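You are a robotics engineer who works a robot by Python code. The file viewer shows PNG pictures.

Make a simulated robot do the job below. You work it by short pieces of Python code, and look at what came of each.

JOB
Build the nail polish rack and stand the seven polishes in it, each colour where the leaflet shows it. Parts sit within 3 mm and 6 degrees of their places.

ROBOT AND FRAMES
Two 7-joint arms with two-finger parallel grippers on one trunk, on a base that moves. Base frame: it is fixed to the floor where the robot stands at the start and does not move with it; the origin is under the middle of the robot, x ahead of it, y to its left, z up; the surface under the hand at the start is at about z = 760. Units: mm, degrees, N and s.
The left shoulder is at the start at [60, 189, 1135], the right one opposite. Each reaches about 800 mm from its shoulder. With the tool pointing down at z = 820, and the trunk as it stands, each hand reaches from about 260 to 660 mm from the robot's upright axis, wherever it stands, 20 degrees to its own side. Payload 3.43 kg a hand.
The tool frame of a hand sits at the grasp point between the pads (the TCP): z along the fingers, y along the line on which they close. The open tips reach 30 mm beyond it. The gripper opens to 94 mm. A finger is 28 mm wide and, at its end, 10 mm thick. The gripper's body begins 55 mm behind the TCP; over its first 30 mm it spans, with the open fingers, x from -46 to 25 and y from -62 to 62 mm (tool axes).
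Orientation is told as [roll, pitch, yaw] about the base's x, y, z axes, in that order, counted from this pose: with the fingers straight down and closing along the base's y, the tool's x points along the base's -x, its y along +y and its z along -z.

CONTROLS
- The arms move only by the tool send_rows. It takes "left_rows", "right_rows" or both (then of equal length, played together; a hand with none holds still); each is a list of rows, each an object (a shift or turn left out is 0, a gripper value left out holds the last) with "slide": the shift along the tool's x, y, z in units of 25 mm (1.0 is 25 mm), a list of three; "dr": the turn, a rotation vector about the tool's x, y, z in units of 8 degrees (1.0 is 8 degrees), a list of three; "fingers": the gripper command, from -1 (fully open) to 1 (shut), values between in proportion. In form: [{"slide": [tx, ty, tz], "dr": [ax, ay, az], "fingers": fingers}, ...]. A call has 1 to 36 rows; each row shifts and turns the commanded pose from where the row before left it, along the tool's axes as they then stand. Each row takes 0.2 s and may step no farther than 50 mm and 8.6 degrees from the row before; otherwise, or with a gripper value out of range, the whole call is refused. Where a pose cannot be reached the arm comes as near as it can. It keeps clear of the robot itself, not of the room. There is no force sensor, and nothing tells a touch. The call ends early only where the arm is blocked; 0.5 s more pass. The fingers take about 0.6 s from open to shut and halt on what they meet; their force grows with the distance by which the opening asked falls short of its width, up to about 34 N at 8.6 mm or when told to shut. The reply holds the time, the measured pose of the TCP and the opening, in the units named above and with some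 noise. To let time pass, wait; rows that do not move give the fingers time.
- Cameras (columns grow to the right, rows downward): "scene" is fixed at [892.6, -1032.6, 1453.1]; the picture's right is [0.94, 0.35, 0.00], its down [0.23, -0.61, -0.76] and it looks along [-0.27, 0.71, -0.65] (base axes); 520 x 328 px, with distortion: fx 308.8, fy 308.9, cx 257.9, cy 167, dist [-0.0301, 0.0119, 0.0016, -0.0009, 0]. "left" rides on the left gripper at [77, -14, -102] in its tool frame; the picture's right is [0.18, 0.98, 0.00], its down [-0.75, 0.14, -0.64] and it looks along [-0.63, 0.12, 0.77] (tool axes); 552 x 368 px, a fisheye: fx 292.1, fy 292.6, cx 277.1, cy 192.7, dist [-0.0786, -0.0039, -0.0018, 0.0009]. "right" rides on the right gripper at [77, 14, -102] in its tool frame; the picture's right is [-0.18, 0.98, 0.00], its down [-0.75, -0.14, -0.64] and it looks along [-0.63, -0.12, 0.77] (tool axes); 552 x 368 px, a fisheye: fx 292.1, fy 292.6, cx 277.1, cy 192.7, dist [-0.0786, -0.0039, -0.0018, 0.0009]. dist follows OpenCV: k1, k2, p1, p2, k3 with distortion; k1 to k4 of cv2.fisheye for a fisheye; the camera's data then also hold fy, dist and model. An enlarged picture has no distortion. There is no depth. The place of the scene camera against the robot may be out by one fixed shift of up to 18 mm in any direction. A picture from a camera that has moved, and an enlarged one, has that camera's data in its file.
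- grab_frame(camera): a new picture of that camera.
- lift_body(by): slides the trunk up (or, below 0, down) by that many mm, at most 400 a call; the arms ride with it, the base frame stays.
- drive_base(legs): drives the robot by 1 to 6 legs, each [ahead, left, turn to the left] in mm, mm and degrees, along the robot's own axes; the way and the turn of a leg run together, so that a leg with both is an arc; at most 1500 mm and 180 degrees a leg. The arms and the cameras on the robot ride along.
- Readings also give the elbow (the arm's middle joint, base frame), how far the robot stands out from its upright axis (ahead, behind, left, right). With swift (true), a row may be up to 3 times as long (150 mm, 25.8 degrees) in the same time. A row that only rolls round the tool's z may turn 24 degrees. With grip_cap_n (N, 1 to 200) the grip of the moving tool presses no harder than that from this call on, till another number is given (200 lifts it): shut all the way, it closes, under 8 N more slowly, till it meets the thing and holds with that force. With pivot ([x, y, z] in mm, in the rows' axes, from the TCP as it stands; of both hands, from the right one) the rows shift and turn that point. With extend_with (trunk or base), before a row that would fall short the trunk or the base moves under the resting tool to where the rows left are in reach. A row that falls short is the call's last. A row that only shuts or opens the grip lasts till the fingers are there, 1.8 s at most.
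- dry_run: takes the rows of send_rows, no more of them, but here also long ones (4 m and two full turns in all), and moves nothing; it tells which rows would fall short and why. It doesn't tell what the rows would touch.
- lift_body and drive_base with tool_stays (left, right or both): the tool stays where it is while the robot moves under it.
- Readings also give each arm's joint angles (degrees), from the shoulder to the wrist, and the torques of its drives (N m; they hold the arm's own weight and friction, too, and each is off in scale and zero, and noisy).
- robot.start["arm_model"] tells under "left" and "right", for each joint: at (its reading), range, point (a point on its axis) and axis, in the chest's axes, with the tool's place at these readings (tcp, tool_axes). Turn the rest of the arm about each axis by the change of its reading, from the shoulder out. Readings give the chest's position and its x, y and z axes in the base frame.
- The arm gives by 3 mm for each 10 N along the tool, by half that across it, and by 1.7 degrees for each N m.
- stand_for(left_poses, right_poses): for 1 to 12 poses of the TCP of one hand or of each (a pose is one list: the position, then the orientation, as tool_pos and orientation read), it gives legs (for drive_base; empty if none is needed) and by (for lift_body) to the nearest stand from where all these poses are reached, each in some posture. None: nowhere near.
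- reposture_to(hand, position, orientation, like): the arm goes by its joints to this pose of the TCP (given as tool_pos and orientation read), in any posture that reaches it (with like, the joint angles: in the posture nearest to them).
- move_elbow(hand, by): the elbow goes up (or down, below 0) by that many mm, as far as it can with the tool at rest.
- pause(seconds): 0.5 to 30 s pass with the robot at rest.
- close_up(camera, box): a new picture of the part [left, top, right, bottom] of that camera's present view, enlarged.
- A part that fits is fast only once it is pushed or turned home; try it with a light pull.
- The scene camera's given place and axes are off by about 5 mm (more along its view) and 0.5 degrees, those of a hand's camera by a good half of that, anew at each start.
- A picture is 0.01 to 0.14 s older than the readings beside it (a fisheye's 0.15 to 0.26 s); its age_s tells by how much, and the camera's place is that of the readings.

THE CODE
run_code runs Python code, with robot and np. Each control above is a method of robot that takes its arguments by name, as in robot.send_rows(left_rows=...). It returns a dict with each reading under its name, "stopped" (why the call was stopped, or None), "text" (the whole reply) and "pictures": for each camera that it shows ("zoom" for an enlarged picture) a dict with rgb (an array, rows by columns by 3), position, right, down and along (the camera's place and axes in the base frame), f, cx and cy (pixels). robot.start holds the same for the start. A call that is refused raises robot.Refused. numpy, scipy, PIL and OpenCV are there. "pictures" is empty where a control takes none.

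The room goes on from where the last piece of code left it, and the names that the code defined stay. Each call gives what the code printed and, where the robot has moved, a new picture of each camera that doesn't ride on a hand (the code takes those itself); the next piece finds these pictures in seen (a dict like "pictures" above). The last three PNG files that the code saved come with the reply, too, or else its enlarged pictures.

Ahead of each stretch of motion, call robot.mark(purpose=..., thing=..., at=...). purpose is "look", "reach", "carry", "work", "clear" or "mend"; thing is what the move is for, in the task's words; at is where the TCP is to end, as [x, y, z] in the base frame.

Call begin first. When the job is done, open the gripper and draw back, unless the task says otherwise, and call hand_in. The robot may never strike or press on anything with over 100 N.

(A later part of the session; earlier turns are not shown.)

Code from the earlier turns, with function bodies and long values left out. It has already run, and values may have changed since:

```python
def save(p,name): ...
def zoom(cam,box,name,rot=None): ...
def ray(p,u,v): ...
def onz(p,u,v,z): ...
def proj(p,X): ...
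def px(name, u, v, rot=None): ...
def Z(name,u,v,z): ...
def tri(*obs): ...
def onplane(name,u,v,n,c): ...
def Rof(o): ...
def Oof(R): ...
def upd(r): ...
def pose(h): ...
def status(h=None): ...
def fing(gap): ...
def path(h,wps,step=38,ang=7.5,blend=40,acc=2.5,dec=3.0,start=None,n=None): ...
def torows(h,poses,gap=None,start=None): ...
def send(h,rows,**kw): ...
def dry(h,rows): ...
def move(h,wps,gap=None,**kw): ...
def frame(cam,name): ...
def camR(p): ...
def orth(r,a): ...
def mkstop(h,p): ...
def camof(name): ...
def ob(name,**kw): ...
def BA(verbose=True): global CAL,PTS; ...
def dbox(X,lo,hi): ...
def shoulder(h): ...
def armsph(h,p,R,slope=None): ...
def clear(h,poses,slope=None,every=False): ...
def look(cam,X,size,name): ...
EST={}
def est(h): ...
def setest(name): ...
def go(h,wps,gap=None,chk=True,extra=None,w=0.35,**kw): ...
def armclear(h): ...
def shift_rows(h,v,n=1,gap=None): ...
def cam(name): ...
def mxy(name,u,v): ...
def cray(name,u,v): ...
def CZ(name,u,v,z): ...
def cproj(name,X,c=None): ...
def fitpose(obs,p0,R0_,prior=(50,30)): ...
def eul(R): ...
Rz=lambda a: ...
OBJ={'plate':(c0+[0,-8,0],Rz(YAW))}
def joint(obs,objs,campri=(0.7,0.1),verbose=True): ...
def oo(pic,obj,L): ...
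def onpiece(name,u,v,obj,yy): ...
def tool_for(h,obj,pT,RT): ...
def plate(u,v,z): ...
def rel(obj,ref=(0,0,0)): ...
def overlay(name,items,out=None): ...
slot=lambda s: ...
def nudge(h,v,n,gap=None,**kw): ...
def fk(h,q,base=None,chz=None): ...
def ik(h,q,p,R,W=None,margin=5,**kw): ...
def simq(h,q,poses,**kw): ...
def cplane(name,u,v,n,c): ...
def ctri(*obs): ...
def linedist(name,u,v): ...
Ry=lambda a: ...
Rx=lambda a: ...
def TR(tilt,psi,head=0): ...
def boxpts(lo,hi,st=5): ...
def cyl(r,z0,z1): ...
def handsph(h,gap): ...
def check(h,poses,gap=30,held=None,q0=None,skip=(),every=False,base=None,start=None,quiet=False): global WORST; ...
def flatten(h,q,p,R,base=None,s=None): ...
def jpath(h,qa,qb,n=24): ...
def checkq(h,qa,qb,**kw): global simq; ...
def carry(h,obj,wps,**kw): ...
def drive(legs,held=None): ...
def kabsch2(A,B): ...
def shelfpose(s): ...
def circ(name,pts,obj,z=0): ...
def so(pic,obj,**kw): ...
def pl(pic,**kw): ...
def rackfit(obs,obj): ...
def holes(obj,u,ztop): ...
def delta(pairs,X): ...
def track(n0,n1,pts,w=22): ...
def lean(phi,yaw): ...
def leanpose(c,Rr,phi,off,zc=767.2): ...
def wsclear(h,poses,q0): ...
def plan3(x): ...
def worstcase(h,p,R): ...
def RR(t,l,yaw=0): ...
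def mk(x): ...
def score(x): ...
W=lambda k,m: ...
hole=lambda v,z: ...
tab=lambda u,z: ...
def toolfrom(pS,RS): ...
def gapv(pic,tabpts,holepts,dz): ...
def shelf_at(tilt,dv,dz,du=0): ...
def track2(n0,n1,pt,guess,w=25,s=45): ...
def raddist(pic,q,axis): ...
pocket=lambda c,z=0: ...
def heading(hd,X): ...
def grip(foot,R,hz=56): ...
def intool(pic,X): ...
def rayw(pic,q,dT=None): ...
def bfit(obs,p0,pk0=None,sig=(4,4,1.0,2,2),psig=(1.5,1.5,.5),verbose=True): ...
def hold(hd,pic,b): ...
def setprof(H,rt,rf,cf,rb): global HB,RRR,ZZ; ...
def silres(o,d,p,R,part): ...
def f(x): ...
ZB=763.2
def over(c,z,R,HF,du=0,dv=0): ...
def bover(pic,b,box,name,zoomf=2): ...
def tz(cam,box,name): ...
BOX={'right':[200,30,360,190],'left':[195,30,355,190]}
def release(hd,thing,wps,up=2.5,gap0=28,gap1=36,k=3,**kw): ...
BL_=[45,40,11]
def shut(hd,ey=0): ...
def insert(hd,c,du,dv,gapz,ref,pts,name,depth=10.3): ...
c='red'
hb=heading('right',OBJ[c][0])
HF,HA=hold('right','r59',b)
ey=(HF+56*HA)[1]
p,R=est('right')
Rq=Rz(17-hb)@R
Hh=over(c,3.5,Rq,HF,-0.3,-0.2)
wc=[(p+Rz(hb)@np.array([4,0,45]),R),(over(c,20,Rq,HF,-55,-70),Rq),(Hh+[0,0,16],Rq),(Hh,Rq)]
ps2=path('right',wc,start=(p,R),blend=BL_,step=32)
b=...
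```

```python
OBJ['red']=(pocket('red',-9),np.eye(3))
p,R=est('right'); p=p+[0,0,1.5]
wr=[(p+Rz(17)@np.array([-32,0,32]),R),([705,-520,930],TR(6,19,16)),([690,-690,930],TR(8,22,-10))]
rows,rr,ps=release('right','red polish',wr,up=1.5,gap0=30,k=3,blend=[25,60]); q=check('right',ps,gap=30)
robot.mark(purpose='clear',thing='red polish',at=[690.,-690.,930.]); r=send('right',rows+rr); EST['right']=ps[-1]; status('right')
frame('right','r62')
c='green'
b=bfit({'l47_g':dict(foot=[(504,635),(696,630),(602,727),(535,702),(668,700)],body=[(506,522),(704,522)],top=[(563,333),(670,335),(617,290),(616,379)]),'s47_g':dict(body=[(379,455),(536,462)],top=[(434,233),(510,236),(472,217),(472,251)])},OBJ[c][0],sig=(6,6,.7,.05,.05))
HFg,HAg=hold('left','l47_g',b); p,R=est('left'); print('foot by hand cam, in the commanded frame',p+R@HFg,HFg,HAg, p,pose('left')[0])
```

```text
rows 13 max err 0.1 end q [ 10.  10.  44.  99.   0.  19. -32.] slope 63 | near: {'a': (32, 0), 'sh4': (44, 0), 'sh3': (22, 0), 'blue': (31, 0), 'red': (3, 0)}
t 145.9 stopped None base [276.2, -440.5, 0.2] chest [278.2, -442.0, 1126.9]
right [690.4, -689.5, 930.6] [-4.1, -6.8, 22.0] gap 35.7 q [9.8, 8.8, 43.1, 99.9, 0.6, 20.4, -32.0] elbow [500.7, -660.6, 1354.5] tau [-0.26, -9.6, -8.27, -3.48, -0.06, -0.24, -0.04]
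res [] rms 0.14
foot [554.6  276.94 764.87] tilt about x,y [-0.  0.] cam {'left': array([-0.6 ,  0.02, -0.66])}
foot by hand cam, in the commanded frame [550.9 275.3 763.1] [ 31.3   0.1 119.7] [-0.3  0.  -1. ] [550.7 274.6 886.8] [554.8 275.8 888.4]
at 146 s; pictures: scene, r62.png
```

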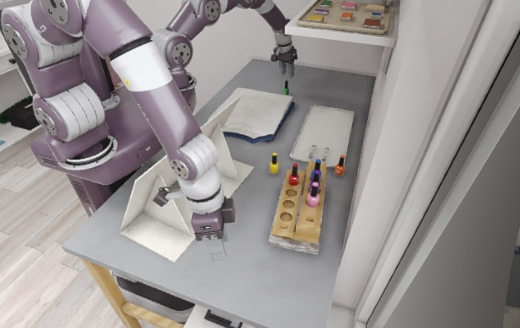

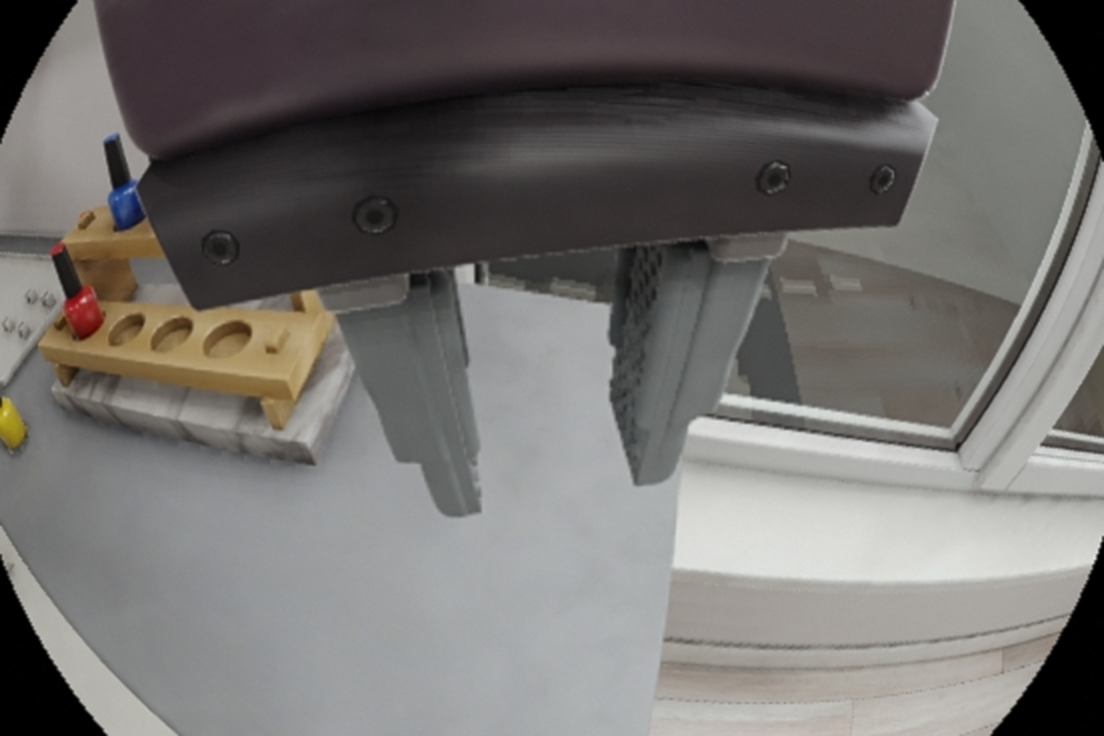

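```python
EST['left']=(np.array([554.85,275.7,888.6]),pose('left')[1]); p,R=est('left'); OBJ[c]=(p+R@HFg,np.eye(3)); print(OBJ[c][0],shoulder('left'))
TLg=7; Rp=TR(TLg,60,60); G=grip(OBJ[c][0],Rp); G[2]-=0.7
psA=path('left',[(G+[0,0,26],Rp),(G,Rp)],start=(p,R),blend=10); qA=check('left',psA,gap=36,every=True); print(dry('left',torows('left',psA,start=(p,R))))
HFb=Rp.T@(OBJ[c][0]-G); RY_=lambda a:TR(TLg,a,a); Rq=RY_(-18); Hh=over(c,4,Rq,HFb)
def wgreen(G,Rp,Hh,Rq,xc=657,zc=924,a=-55): return [(G+[0,-6,62],Rp),([625,40,912],RY_(8)),([xc-4,-150,zc-3],RY_(a+16)),([xc+6,-280,zc],RY_(a)),([705,-400,922],RY_(-38)),(Hh+[0,0,16],Rq),(Hh,Rq)]
BG=[35,60,50,40,40,11]
ps2=path('left',wgreen(G,Rp,Hh,Rq),start=(G,Rp),blend=BG,step=38); q2=check('left',ps2,gap=15,held=c,q0=qA,start=(G,Rp),every=True)
```

```text
[554.5 276.8 764.9] [ 334.5 -251.3 1126.9]
0 [554.7 275.6 885.7] q [67. 57. 16. 59. -0. 35. -1.] err 0.2 slope 41 {'green': 20}
1 [554.1 275.2 877.2] q [67. 60. 14. 55.  1. 39. -4.] err 0.0 slope 40 {'green': 14}
2 [553.4 274.8 863.6] q [68. 66. 11. 50.  1. 46. -9.] err 0.0 slope 37 {'green': 8, 'clothes': 28}
3 [553.3 274.7 845.9] q [68. 68. 11. 49.  1. 45. -9.] err 0.0 slope 38 {'green': 8, 'clothes': 11}
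4 [553.3 274.7 840.1] q [68. 69. 11. 48.  1. 45. -9.] err 0.0 slope 38 {'green': 6, 'clothes': 7}
rows 5 max err 0.2 end q [68. 69. 11. 48.  1. 45. -9.] slope 38 | near: {'green': (6, 4), 'clothes': (7, 4)}
every row is in reach
0 [553.3 274.  847.6] q [67. 68. 11. 49.  1. 45. -9.] err 0.1 slope 38 {'clothes': 15, 'held-table': 9, 'held-clothes': 11}
1 [553.3 271.8 870.2] q [67. 64. 11. 52.  1. 46. -8.] err 0.0 slope 37 {'held-clothes': 9}
2 [558.  254.  899.4] q [66. 57. 14. 58.  1. 45. -8.] err 0.1 slope 38 {'held-clothes': 19}
3 [564.6 232.6 903.6] q [ 65.  52.  16.  63.   2.  42. -15.] err 0.0 slope 41 {'held-clothes': 23}
4 [574.9 199.7 905.1] q [ 63.  46.  20.  70.   4.  38. -21.] err 0.1 slope 46 {'held-clothes': 25}
5 [585.3 166.8 906.5] q [ 60.  41.  22.  76.   5.  34. -27.] err 0.0 slope 50 {'held-clothes': 26}
6 [595.6 133.9 907.9] q [ 57.  37.  25.  81.   6.  31. -33.] err 0.0 slope 53 {'held-clothes': 28}
7 [605.9 101.  909.3] q [ 54.  33.  27.  86.   8.  29. -39.] err 0.0 slope 56 {'held-clothes': 29}
8 [615.4  68.9 910.8] q [ 50.  30.  29.  89.   9.  27. -44.] err 0.0 slope 58 {}
9 [623.1  37.9 912.2] q [ 47.  27.  31.  93.  11.  25. -50.] err 0.0 slope 60 {}
10 [629.6   5.8 913.6] q [ 43.  24.  32.  96.  12.  23. -55.] err 0.0 slope 62 {}
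11 [634.6 -24.9 915.1] q [ 40.  21.  34.  99.  14.  22. -60.] err 0.0 slope 64 {}
12 [639.  -55.1 916.5] q [ 36.  19.  35. 101.  15.  21. -65.] err 0.0 slope 65 {}
13 [643.5 -85.4 917.9] q [ 31.  17.  36. 103.  16.  21. -70.] err 0.0 slope 66 {}
14 [ 647.8 -115.1  919.3] q [ 27.  15.  37. 104.  17.  20. -73.] err 0.0 slope 67 {}
15 [ 651.2 -141.8  920.4] q [ 23.  14.  38. 105.  18.  20. -77.] err 0.0 slope 67 {}
16 [ 655.1 -178.9  921.6] q [ 16.  13.  38. 107.  18.  19. -76.] err 0.0 slope 68 {'wallshelf': 27}
17 [ 658.1 -216.6  922.5] q [ 10.  12.  38. 108.  18.  19. -74.] err 0.0 slope 68 {'wallshelf': 22, 'held-yellow': 27}
18 [ 661.4 -254.4  923.4] q [  3.  13.  38. 108.  18.  19. -72.] err 0.0 slope 68 {'wallshelf': 19, 'held-yellow': 12}
19 [ 668.3 -291.6  923.6] q [ -4.  14.  36. 107.  17.  19. -65.] err 0.0 slope 67 {'held-yellow': 13}
20 [ 679.7 -327.7  923.2] q [-10.  17.  34. 105.  13.  19. -51.] err 0.1 slope 66 {'leaflet': 21}
21 [ 692.2 -363.5  922.6] q [-16.  21.  31. 102.   9.  20. -36.] err 0.1 slope 64 {}
22 [ 707.9 -397.9  921.6] q [-21.  26.  28.  98.   5.  22. -22.] err 0.0 slope 61 {}
23 [ 729.2 -429.2  920. ] q [-24.  31.  25.  91.   2.  26.  -9.] err 0.0 slope 57 {'held-sh4': 24}
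24 [ 753.3 -458.4  918. ] q [-27.  37.  22.  83.  -0.  31.   2.] err 0.0 slope 52 {'held-sh4': 22}
25 [ 773.3 -482.5  916.2] q [-29.  43.  19.  76.  -2.  35.  10.] err 0.2 slope 48 {'held-b': 28, 'held-sh4': 20, 'held-sh3': 24}
26 [ 779.1 -489.5  906.1] q [-29.  46.  18.  74.  -2.  36.  13.] err 0.0 slope 47 {'sh3': 21, 'pink': 26, 'held-b': 17, 'held-sh4': 10, 'held-sh3': 19}
27 [ 779.1 -489.5  899.8] q [-29.  46.  18.  73.  -2.  35.  13.] err 0.0 slope 48 {'sh3': 18, 'pink': 26, 'held-b': 17, 'held-sh4': 4, 'held-sh3': 19}
rows 28 max err 0.2 end q [-29.  46.  18.  73.  -2.  35.  13.] slope 48 | near: {'wallshelf': (19, 18), 'b': (36, 27), 'sh3': (18, 27), 'red': (42, 21), 'purple': (41, 27), 'pink': (26, 27), 'clothes': (15, 0), 'leaflet': (21, 20), 'held-table': (9, 0), 'held-b': (17, 26), 'held-sh4': (4, 27), 'held-sh3': (19, 26), 'held-plate': (41, 27), 'held-yellow': (12, 18), 'held-red': (37, 21), 'held-pink': (32, 26), 'held-clothes': (9, 1)}
at 146 s; pictures: scene
```

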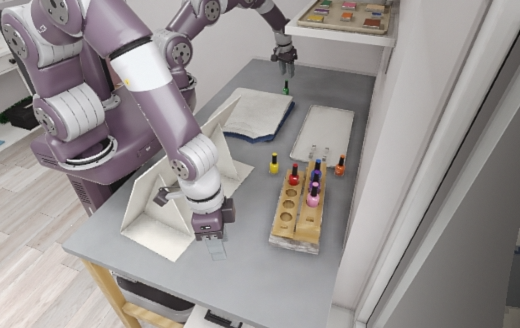

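```python
for z in (785,795,805): print(z,[CZ('l47_g',*q,z).round(0) for q in [(250,1097),(600,1017),(1030,935)]],[CZ('s47_g',*q,z).round(0) for q in [(100,553),(450,603),(600,632)]])
def wgreen(G,Rp,Hh,Rq,xc=657,zc=924,a=-55,a2=-38,x2=705): return [(G+[0,-2,66],Rp),([622,40,912],RY_(5)),([xc-4,-150,zc-3],RY_(a+18)),([xc+4,-280,zc],RY_(a)),([x2,-395,922],RY_(a2)),(Hh+[0,0,16],Rq),(Hh,Rq)]
for kw in [dict(xc=652,a=-62,a2=-46,x2=705),dict(xc=650,a=-66,a2=-48,x2=712,zc=926),dict(xc=654,a=-60,a2=-48,x2=712,zc=926)]:
    ps2=path('left',wgreen(G,Rp,Hh,Rq,**kw),start=(G,Rp),blend=BG,step=38,ang=8.2); q2=check('left',ps2,gap=15,held=c,q0=qA,start=(G,Rp),quiet=True); print(kw,len(ps2),{k:v for k,v in WORST.items() if v[0]<32})
print(dry('left',torows('left',psA+ps2,start=(p,R))))
```

```text
785 [array([504., 223., 785.]), array([544., 222., 785.]), array([597., 219., 785.])] [array([499., 233., 785.]), array([566., 236., 785.]), array([595., 235., 785.])]
795 [array([505., 221., 795.]), array([543., 220., 795.]), array([594., 217., 795.])] [array([505., 214., 795.]), array([571., 217., 795.]), array([599., 216., 795.])]
805 [array([507., 218., 805.]), array([542., 217., 805.]), array([590., 215., 805.])] [array([511., 195., 805.]), array([576., 198., 805.]), array([604., 197., 805.])]
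{'xc': 652, 'a': -62, 'a2': -46, 'x2': 705} 28 {'wallshelf': (24, 18), 'sh3': (18, 27), 'pink': (26, 27), 'clothes': (16, 0), 'leaflet': (29, 20), 'held-table': (9, 0), 'held-b': (17, 26), 'held-sh4': (4, 27), 'held-sh3': (19, 26), 'held-yellow': (12, 18), 'held-clothes': (10, 1)}
{'xc': 650, 'a': -66, 'a2': -48, 'x2': 712, 'zc': 926} 29 {'wallshelf': (23, 18), 'sh3': (18, 28), 'pink': (26, 28), 'clothes': (16, 0), 'held-table': (9, 0), 'held-b': (17, 27), 'held-sh4': (4, 28), 'held-sh3': (19, 27), 'held-yellow': (14, 19), 'held-red': (31, 22), 'held-clothes': (11, 1)}
{'xc': 654, 'a': -60, 'a2': -48, 'x2': 712, 'zc': 926} 28 {'wallshelf': (22, 17), 'sh3': (18, 27), 'pink': (26, 27), 'clothes': (16, 0), 'leaflet': (28, 19), 'held-table': (9, 0), 'held-b': (17, 26), 'held-sh4': (4, 27), 'held-sh3': (19, 26), 'held-yellow': (14, 18), 'held-red': (30, 21), 'held-clothes': (10, 1)}
every row is in reach
at 146 s; pictures: scene
```

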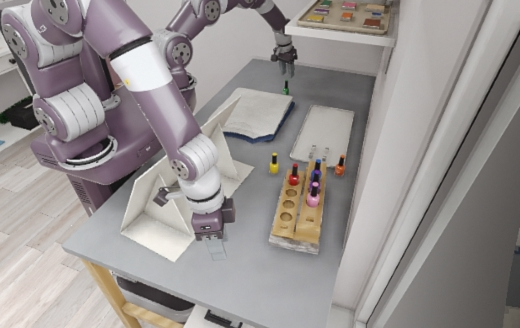

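```python
robot.mark(purpose='reach',thing='green polish',at=[float(v) for v in G])
go('left',[(G+[0,0,26],Rp),(G,Rp)],gap=36,blend=10,extra=[{}])
look('left',OBJ[c][0]+[0,0,42],110,'l63'); look('scene',OBJ[c][0]+[0,0,50],200,'s63')
```

```text
reading - aim [-1.73 -0.64  0.14] [-0.27 -0.07 -0.02] rows 5
t 147.4 stopped None base [276.2, -440.5, 0.2] chest [278.2, -441.9, 1126.9]
left [551.6, 274.1, 840.2] [-0.2, -6.8, 60.0] gap 36.1 q [68.1, 68.6, 10.5, 48.1, 1.6, 46.0, -9.5] elbow [451.5, 33.2, 1182.5] tau [1.45, -24.36, -9.73, -4.38, 0.05, -0.31, 0.26]
forearm slope 37.2
at 147 s; pictures: scene, l63.png, s63.png
```

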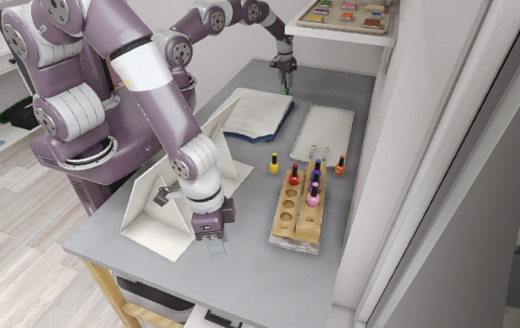

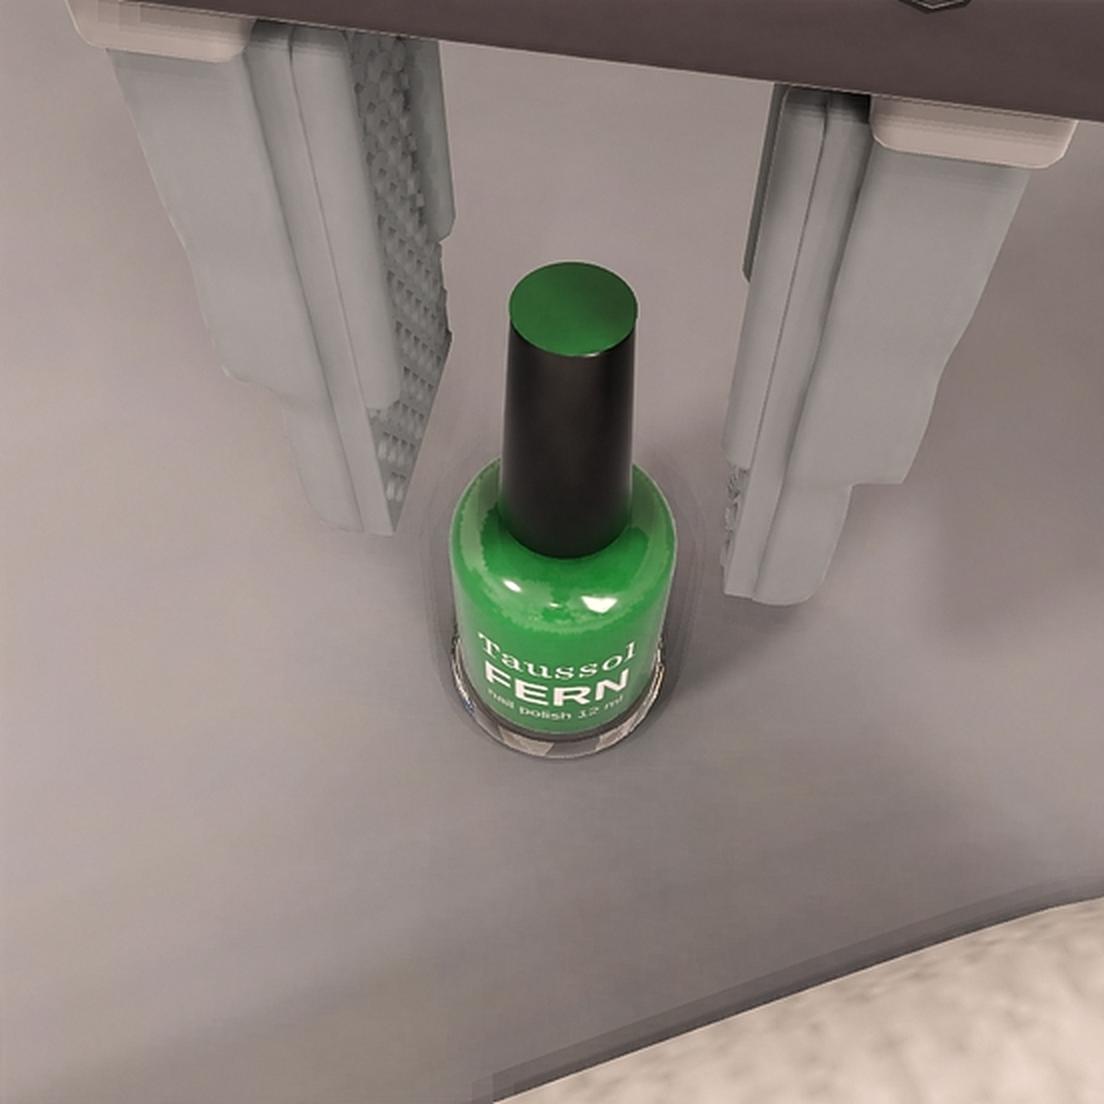

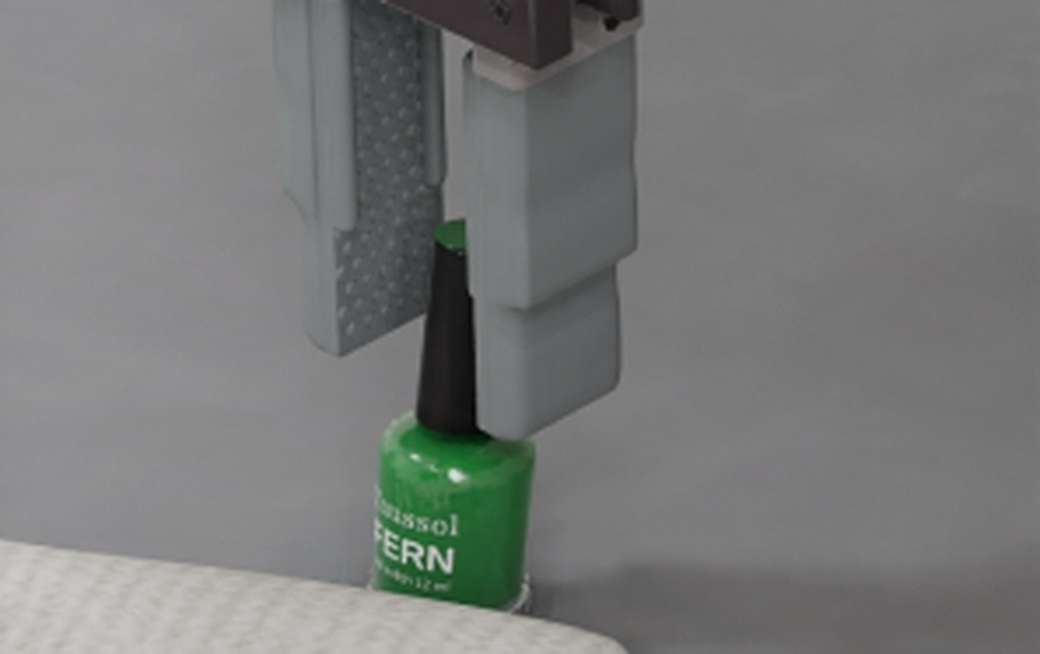

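```python
b=bfit({'l63':dict(foot=[(451,668),(665,665),(560,758),(488,733),(632,733)],body=[(449,548),(678,545)],top=[(509,306),(638,309),(574,261),(573,356)]),'s63':dict(body=[(379,455),(536,462)],top=[(434,233)])},OBJ[c][0],sig=(4,4,1,.05,.05))
HF,HA=hold('left','l63',b); print(HF,HA,'grip point',HF+56*HA); ey=(HF+56*HA)[1]
HF[1]=0
assert abs(ey)<3
shut('left',ey); p,R=est('left'); OBJ[c]=(p+R@HF,np.eye(3)); Rq=Rz(-78)@R; Hh=over(c,4,Rq,HF,0,-0.6)
wc=wgreen(p,R,Hh,Rq,xc=651,a=-64,a2=-47,x2=709,zc=926)
ps2=path('left',wc,start=(p,R),blend=BG,step=38,ang=8.2); q2=check('left',ps2,gap=15,held=c); assert WORST['wallshelf'][0]>=20 and WORST['leaflet'][0]>=22 and WORST['held-yellow'][0]>=11
robot.mark(purpose='carry',thing='green polish',at=[float(v) for v in Hh])
carry('left',c,wc,blend=BG,step=38,ang=8.2,extra=[{}])
tz('left',BOX['left'],'l64'); look('scene',pocket(c,8),110,'s64'); look('right',pocket(c,10),70,'r64')
```

```text
res [] rms 0.1
foot [554.07 278.78 763.38] tilt about x,y [0.01 0.  ] cam {'left': array([-0.19, -0.21,  0.32])}
[ 4.9  1.4 77.4] [-0.1 -0.  -1. ] grip point [-1.8  1.2 21.8]
t 148.9 stopped None base [276.2, -440.5, 0.2] chest [278.2, -441.8, 1126.9]
left [550.8, 276.2, 840.2] [0.1, -7.1, 59.7] gap 14.9 q [68.2, 68.4, 10.7, 48.3, 1.4, 45.5, -9.4] elbow [453.7, 32.1, 1182.0] tau [1.03, -24.34, -9.69, -4.89, 0.0, -0.32, 0.28]
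rows 29 max err 0.3 end q [-29.  46.  19.  73.  -2.  35.  13.] slope 48 | near: {'wallshelf': (23, 18), 'b': (38, 28), 'sh3': (20, 28), 'red': (38, 22), 'purple': (43, 28), 'pink': (28, 28), 'clothes': (16, 0), 'leaflet': (29, 20), 'held-table': (7, 0), 'held-b': (17, 28), 'held-sh4': (4, 28), 'held-sh3': (19, 27), 'held-plate': (41, 28), 'held-yellow': (11, 18), 'held-red': (32, 22), 'held-pink': (32, 27), 'held-clothes': (12, 1)}
reading - aim [0.12 1.22 1.02] [-0.02  0.04  0.1 ] rows 29
t 156.1 stopped None base [276.2, -440.5, 0.2] chest [277.9, -444.3, 1134.1]
left [777.4, -488.2, 903.1] [-0.1, -6.9, -17.9] gap 14.9 q [-28.5, 43.2, 21.0, 74.2, -2.1, 34.6, 12.1] elbow [568.2, -379.6, 1289.8] tau [1.19, -20.72, -9.63, -4.22, -0.03, -0.22, 0.29]
forearm slope 48.4
at 156 s; pictures: scene, l64.png, s64.png, r64.png
```

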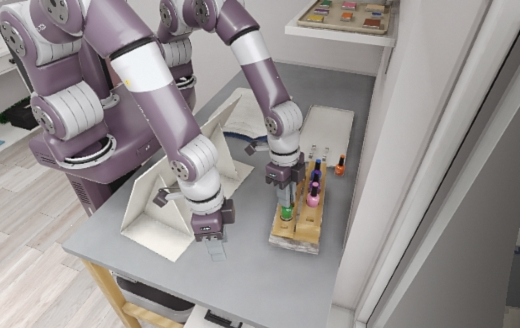

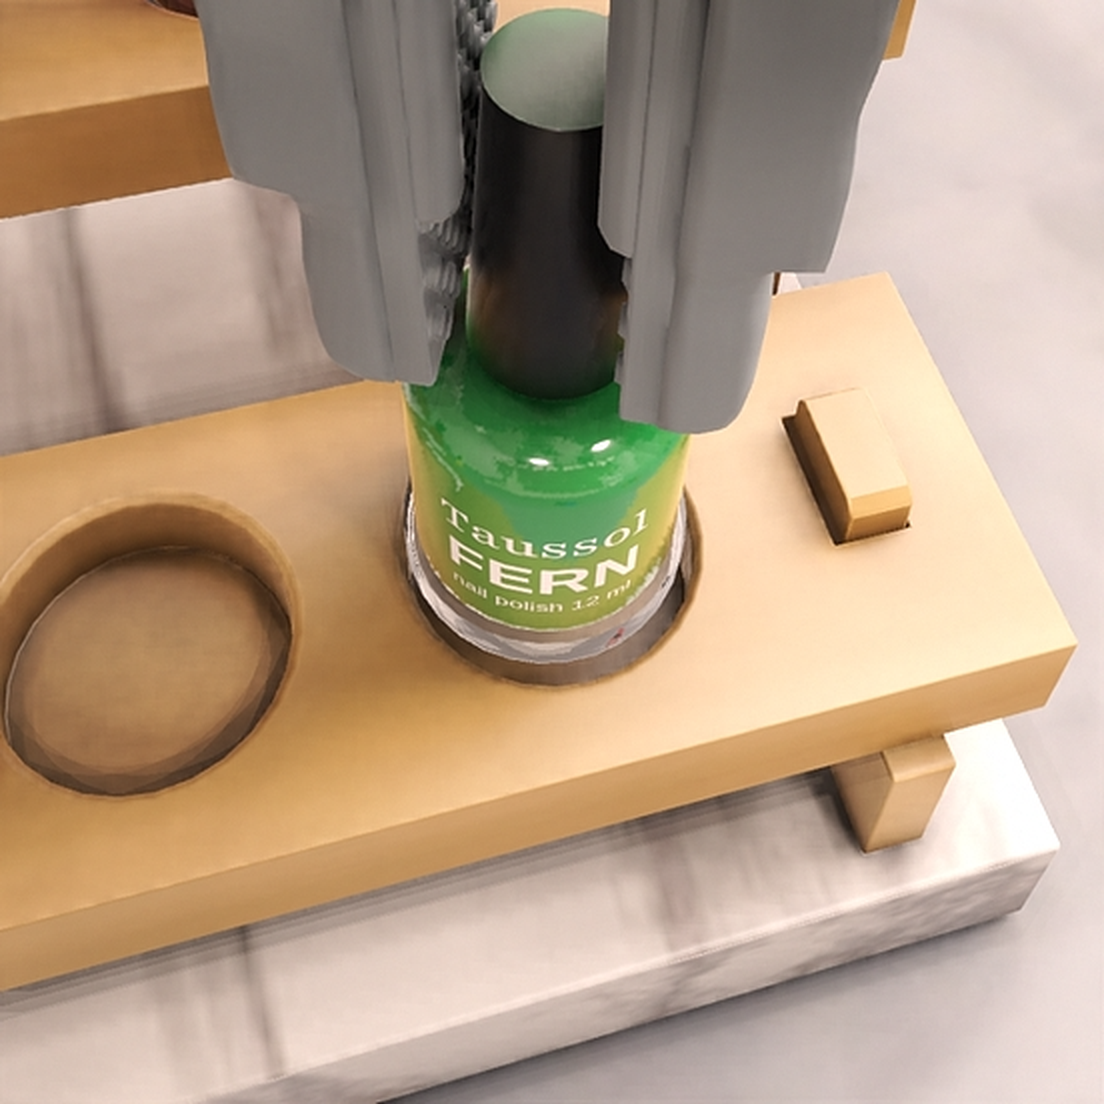

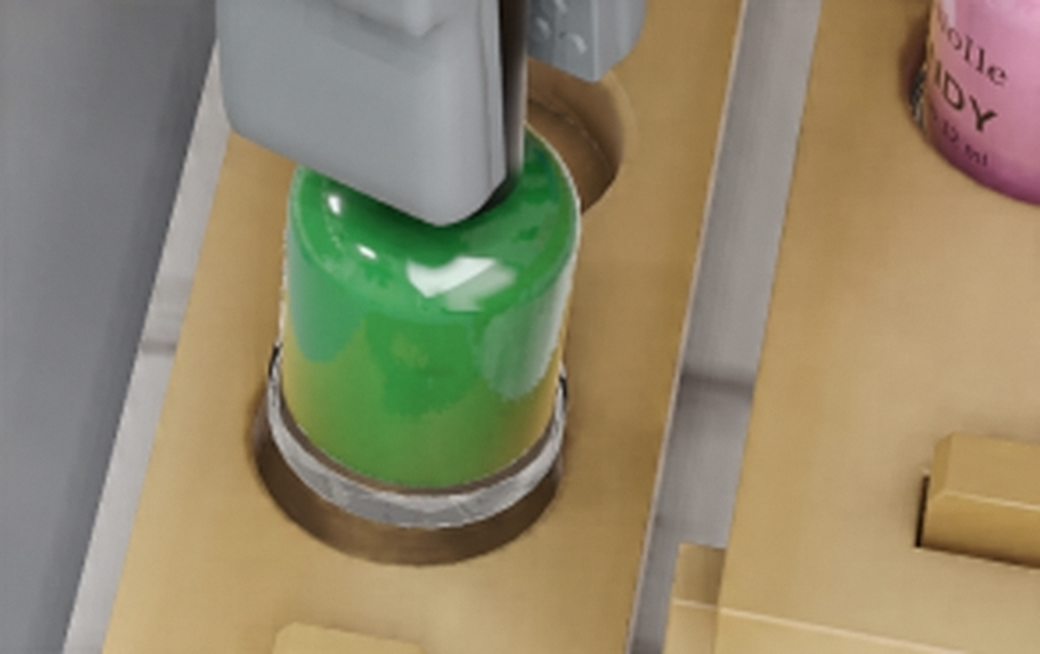

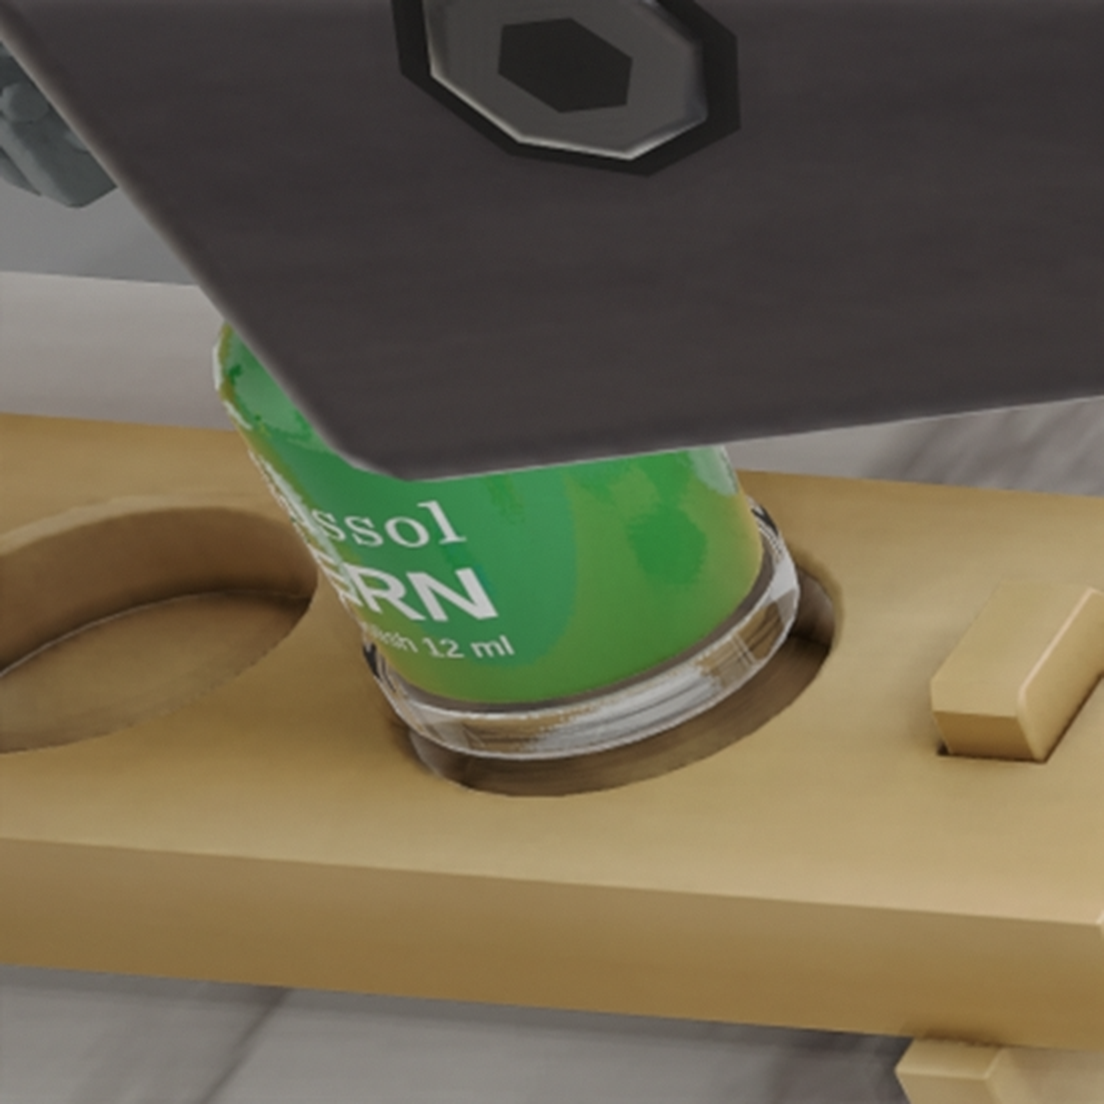

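```python
b=bfit({'l64':dict(foot=[(405,535),(687,530),(548,663),(460,637),(635,635),(421,592),(673,585)],body=[(403,395),(689,445)],top=[(480,68),(555,8),(560,131)],lip=[(694,550),(682,610),(630,667),(560,686),(490,673),(440,637),(414,592)],rim=[(704,550)]),
 's64':dict(foot=[(267,400),(567,410),(420,528),(310,487),(520,497)],body=[(286,225),(581,230)],lip=[(255,450),(290,515),(415,565),(510,541),(556,490)],rim=[(244,435)]),
 'r64':dict(foot=[(520,758),(420,735),(650,737),(760,673),(800,595)],lip=[(440,778),(540,796),(660,778),(780,712),(833,630)])},pocket(c,3.5),pocket(c),sig=(4,4,1,.7,.7))
bover('l64',b,(360,420,760,720),'o1'); bover('s64',b,(210,320,630,590),'o2'); print(hold('left','l64',b),HF,pocket(c))
look('right',OBJ['yellow'][0]+[0,0,36],130,'r64_y')
```

```text
res [('l64', 'body', np.float64(-0.4)), ('s64', 'foot', np.float64(-0.53)), ('r64', 'foot', np.float64(0.6)), ('r64', 'foot', np.float64(0.36)), ('r64', 'lip', np.float64(-0.47))] rms 0.22
foot [ 781.36 -489.47  824.11] tilt about x,y [0.01 0.69] cam {'left': array([-0.09, -0.02, -1.1 ]), 'right': array([-0.26, -0.32, -0.32])}
pocket [ 781.2  -490.34  821.36] | foot - pocket (u,v,z) [0.27 0.85 2.75] sd [0.13 0.13 0.19]
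(array([ 5.3, -0.3, 77.8]), array([-0.1,  0. , -1. ])) [ 4.9  0.  77.4] [ 781.4 -490.3  820.7]
at 156 s; pictures: o1.png, o2.png, r64_y.png
```

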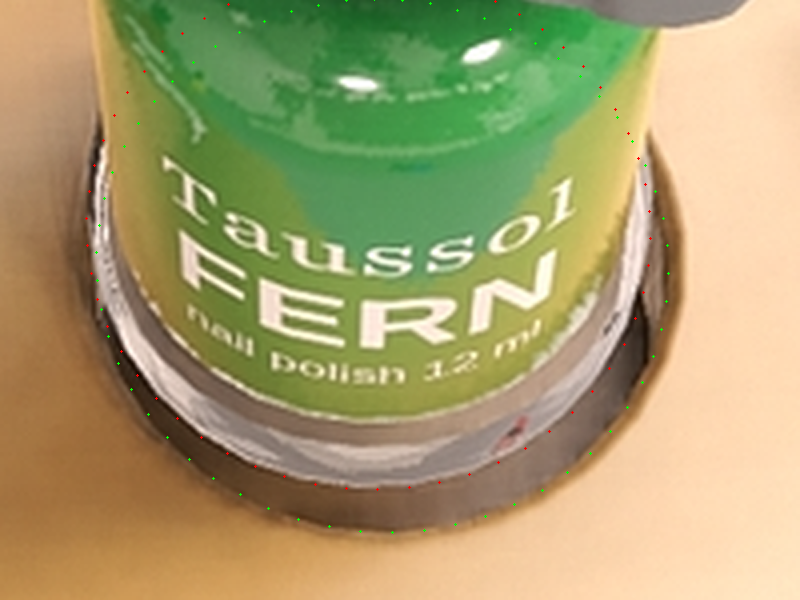

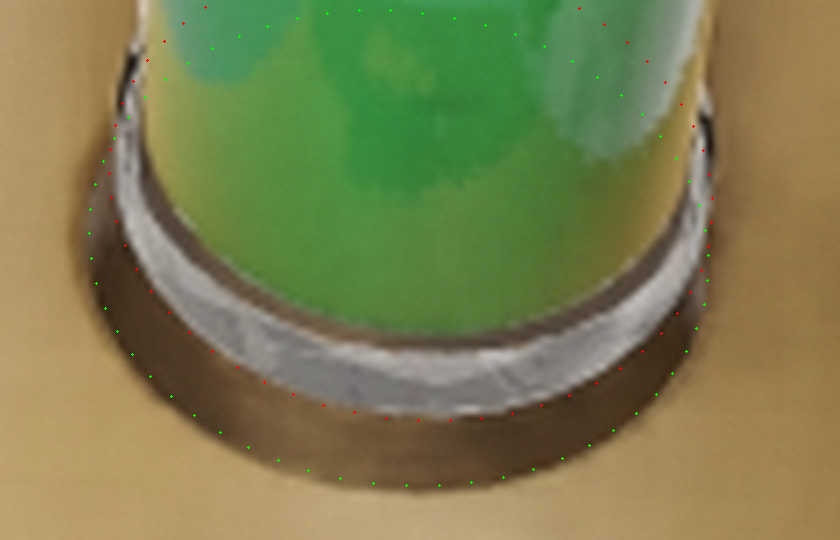

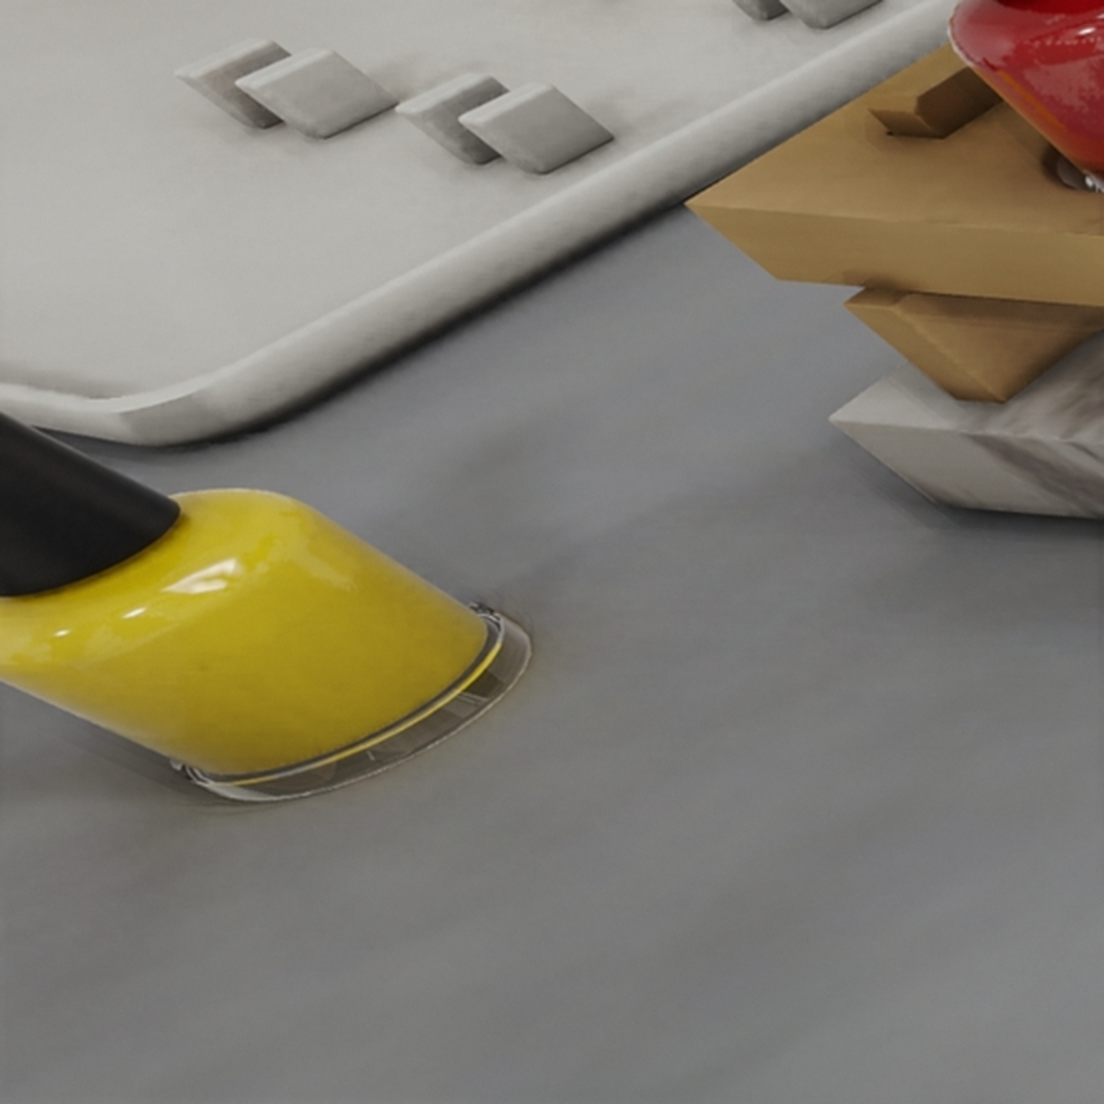

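```python
ok=insert('left',c,-0.3,-0.85,2.75,'l64',[(545,555),(545,120)],'l65',depth=10.0)
OBJ['green']=(pocket('green',-9),np.eye(3))
c='yellow'; OBJ[c]=(np.array([674.8,-265.0,ZB]),np.eye(3)); hb=heading('left',OBJ[c][0])
p,R=est('left'); p=p+[0,0,2]
Rp=TR(2,-5,-5); G=grip(OBJ[c][0],Rp)
wr=[(p+Rz(-18)@np.array([-26,0,34]),R),([708,-375,912],TR(4,-12,-15)),(G+np.array([4,-4,54]),Rp),(G,Rp)]
ps=path('left',wr,start=(p,R),blend=[25,60,26]); q=check('left',ps,gap=30,every=True)
HFb=Rp.T@(OBJ[c][0]-G); Rq=Rz(0)@Rp; Hh=over(c,4,Rq,HFb)
wc=[(G+np.array([2,-3,45]),Rp),(over(c,20,Rq,HFb,-60,35),Rq),(Hh+[0,0,16],Rq),(Hh,Rq)]
ps2=path('left',wc,start=(G,Rp),blend=BL_,step=32); q2=check('left',ps2,gap=15,held=c,q0=q,start=(G,Rp),every=True)
print(dry('left',torows('left',ps+ps2,start=(p,R))))
```

```text
t 157.2 stopped None base [276.2, -440.5, 0.2] chest [277.9, -444.3, 1134.1]
left [777.5, -489.6, 896.8] [-0.1, -6.9, -17.9] gap 14.9 q [-28.6, 44.2, 21.3, 73.7, -2.2, 33.9, 12.3] elbow [575.4, -383.5, 1280.4] tau [1.3, -20.3, -9.7, -4.47, 0.13, -0.17, 0.26]
in hand [(0.0, -0.0, 0.99), (0.1, -0.0, 1.0)] tau2 change 0.4 z reading - aim 2.1
t 157.9 stopped None base [276.2, -440.5, 0.2] chest [277.4, -444.4, 1134.1]
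left [776.5, -489.2, 890.8] [-0.1, -6.9, -17.9] gap 14.9 q [-28.6, 44.8, 21.4, 73.4, -2.1, 33.6, 12.3] elbow [574.2, -386.2, 1279.1] tau [1.58, -18.32, -8.85, -4.29, -0.16, -0.29, 0.29]
in hand [(-0.1, 0.1, 0.98), (0.6, 0.1, 1.0)] tau2 change 2.0 z reading - aim 1.1
0 [ 772.8 -488.5  897.7] q [-29.  45.  21.  73.  -2.  34.  13.] err 0.0 slope 49 {'sh3': 19, 'pink': 28, 'green': 4}
1 [ 759.6 -483.2  915.1] q [-29.  40.  22.  78.  -2.  34.  13.] err 0.0 slope 49 {'green': 10}
2 [ 740.7 -453.6  922.1] q [-27.  34.  25.  84.  -2.  31.  12.] err 0.1 slope 53 {'green': 27}
3 [ 726.4 -419.1  917.6] q [-24.  30.  27.  90.  -1.  28.  10.] err 0.0 slope 57 {}
4 [ 713.1 -384.2  912.7] q [-20.  27.  29.  94.  -1.  25.   8.] err 0.0 slope 61 {'red': 23}
5 [ 701.1 -349.   907.2] q [-15.  25.  31.  98.  -0.  23.   5.] err 0.0 slope 64 {}
6 [ 690.6 -313.4  901.1] q [-10.  23.  33. 101.  -0.  20.   2.] err 0.0 slope 67 {'leaflet': 26}
7 [ 680.7 -278.7  891.5] q [ -5.  23.  34. 103.  -0.  18.  -1.] err 0.0 slope 70 {'wallshelf': 28, 'yellow': 24, 'leaflet': 19}
8 [ 676.  -266.8  864.1] q [ -3.  26.  36. 101.   0.  14.  -3.] err 0.0 slope 74 {'wallshelf': 22, 'yellow': 4, 'leaflet': 27}
9 [ 674.6 -265.4  845.4] q [ -3.  29.  38. 100.   0.  11.  -3.] err 0.0 slope 77 {'wallshelf': 22, 'yellow': 4}
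10 [ 674.1 -264.9  839.2] q [-3. 30. 38. 99.  0. 11. -3.] err 0.1 slope 77 {'wallshelf': 22, 'yellow': 5}
rows 11 max err 0.1 end q [-3. 30. 38. 99.  0. 11. -3.] slope 77 | near: {'wallshelf': (22, 9), 'b': (39, 0), 'sh3': (19, 0), 'yellow': (4, 8), 'red': (23, 4), 'purple': (43, 0), 'pink': (28, 0), 'green': (4, 0), 'leaflet': (19, 7)}
0 [ 674.4 -265.3  845. ] q [ -3.  29.  38. 100.   0.  11.  -3.] err 0.1 slope 77 {'wallshelf': 22, 'held-table': 6}
1 [ 675.1 -266.5  862.4] q [ -3.  26.  37. 101.   0.  14.  -3.] err 0.0 slope 74 {'wallshelf': 23, 'leaflet': 27, 'held-table': 23}
2 [ 679.6 -283.5  884.1] q [ -6.  24.  35. 102.  -0.  17.   1.] err 0.0 slope 71 {'leaflet': 23}
3 [ 685.8 -310.3  893.4] q [-10.  24.  33. 101.  -1.  20.   5.] err 0.0 slope 68 {'leaflet': 26, 'held-a': 30, 'held-sh4': 28}
4 [ 692.2 -338.1  899.4] q [-14.  25.  32.  99.  -1.  22.  10.] err 0.0 slope 66 {'held-a': 29, 'held-sh4': 25}
5 [ 698.5 -365.8  905.4] q [-18.  26.  31.  96.  -1.  25.  14.] err 0.0 slope 63 {'held-sh4': 24}
6 [ 705.9 -393.3  911.3] q [-22.  28.  29.  93.  -1.  28.  17.] err 0.0 slope 60 {'held-sh4': 24}
7 [ 721.3 -417.4  915.5] q [-24.  31.  26.  89.  -1.  32.  20.] err 0.0 slope 56 {'held-sh4': 20}
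8 [ 745.8 -432.7  916.8] q [-24.  36.  23.  82.  -1.  36.  20.] err 0.0 slope 52 {'held-sh4': 20}
9 [ 768.2 -442.   916.4] q [-24.  41.  21.  76.  -1.  40.  20.] err 0.0 slope 48 {'green': 21, 'held-sh4': 20, 'held-sh3': 25, 'held-green': 18}
10 [ 774.6 -444.6  905.6] q [-24.  44.  21.  74.  -1.  40.  20.] err 0.3 slope 48 {'sh3': 22, 'purple': 28, 'green': 17, 'held-sh4': 9, 'held-sh3': 19, 'held-green': 14}
11 [ 774.6 -444.6  900.8] q [-24.  44.  21.  74.  -1.  40.  20.] err 0.0 slope 49 {'sh3': 20, 'purple': 27, 'green': 16, 'held-sh4': 4, 'held-sh3': 19, 'held-green': 14}
rows 12 max err 0.3 end q [-24.  44.  21.  74.  -1.  40.  20.] slope 49 | near: {'wallshelf': (22, 0), 'sh3': (20, 11), 'blue': (42, 11), 'red': (39, 5), 'purple': (27, 11), 'pink': (34, 11), 'green': (16, 11), 'leaflet': (23, 2), 'held-table': (6, 0), 'held-a': (29, 4), 'held-sh4': (4, 11), 'held-sh3': (19, 10), 'held-plate': (38, 2), 'held-red': (33, 5), 'held-purple': (32, 10), 'held-pink': (34, 10), 'held-green': (14, 11)}
every row is in reach
at 158 s; pictures: scene, l65a.png, l65b.png, l65s.png
```

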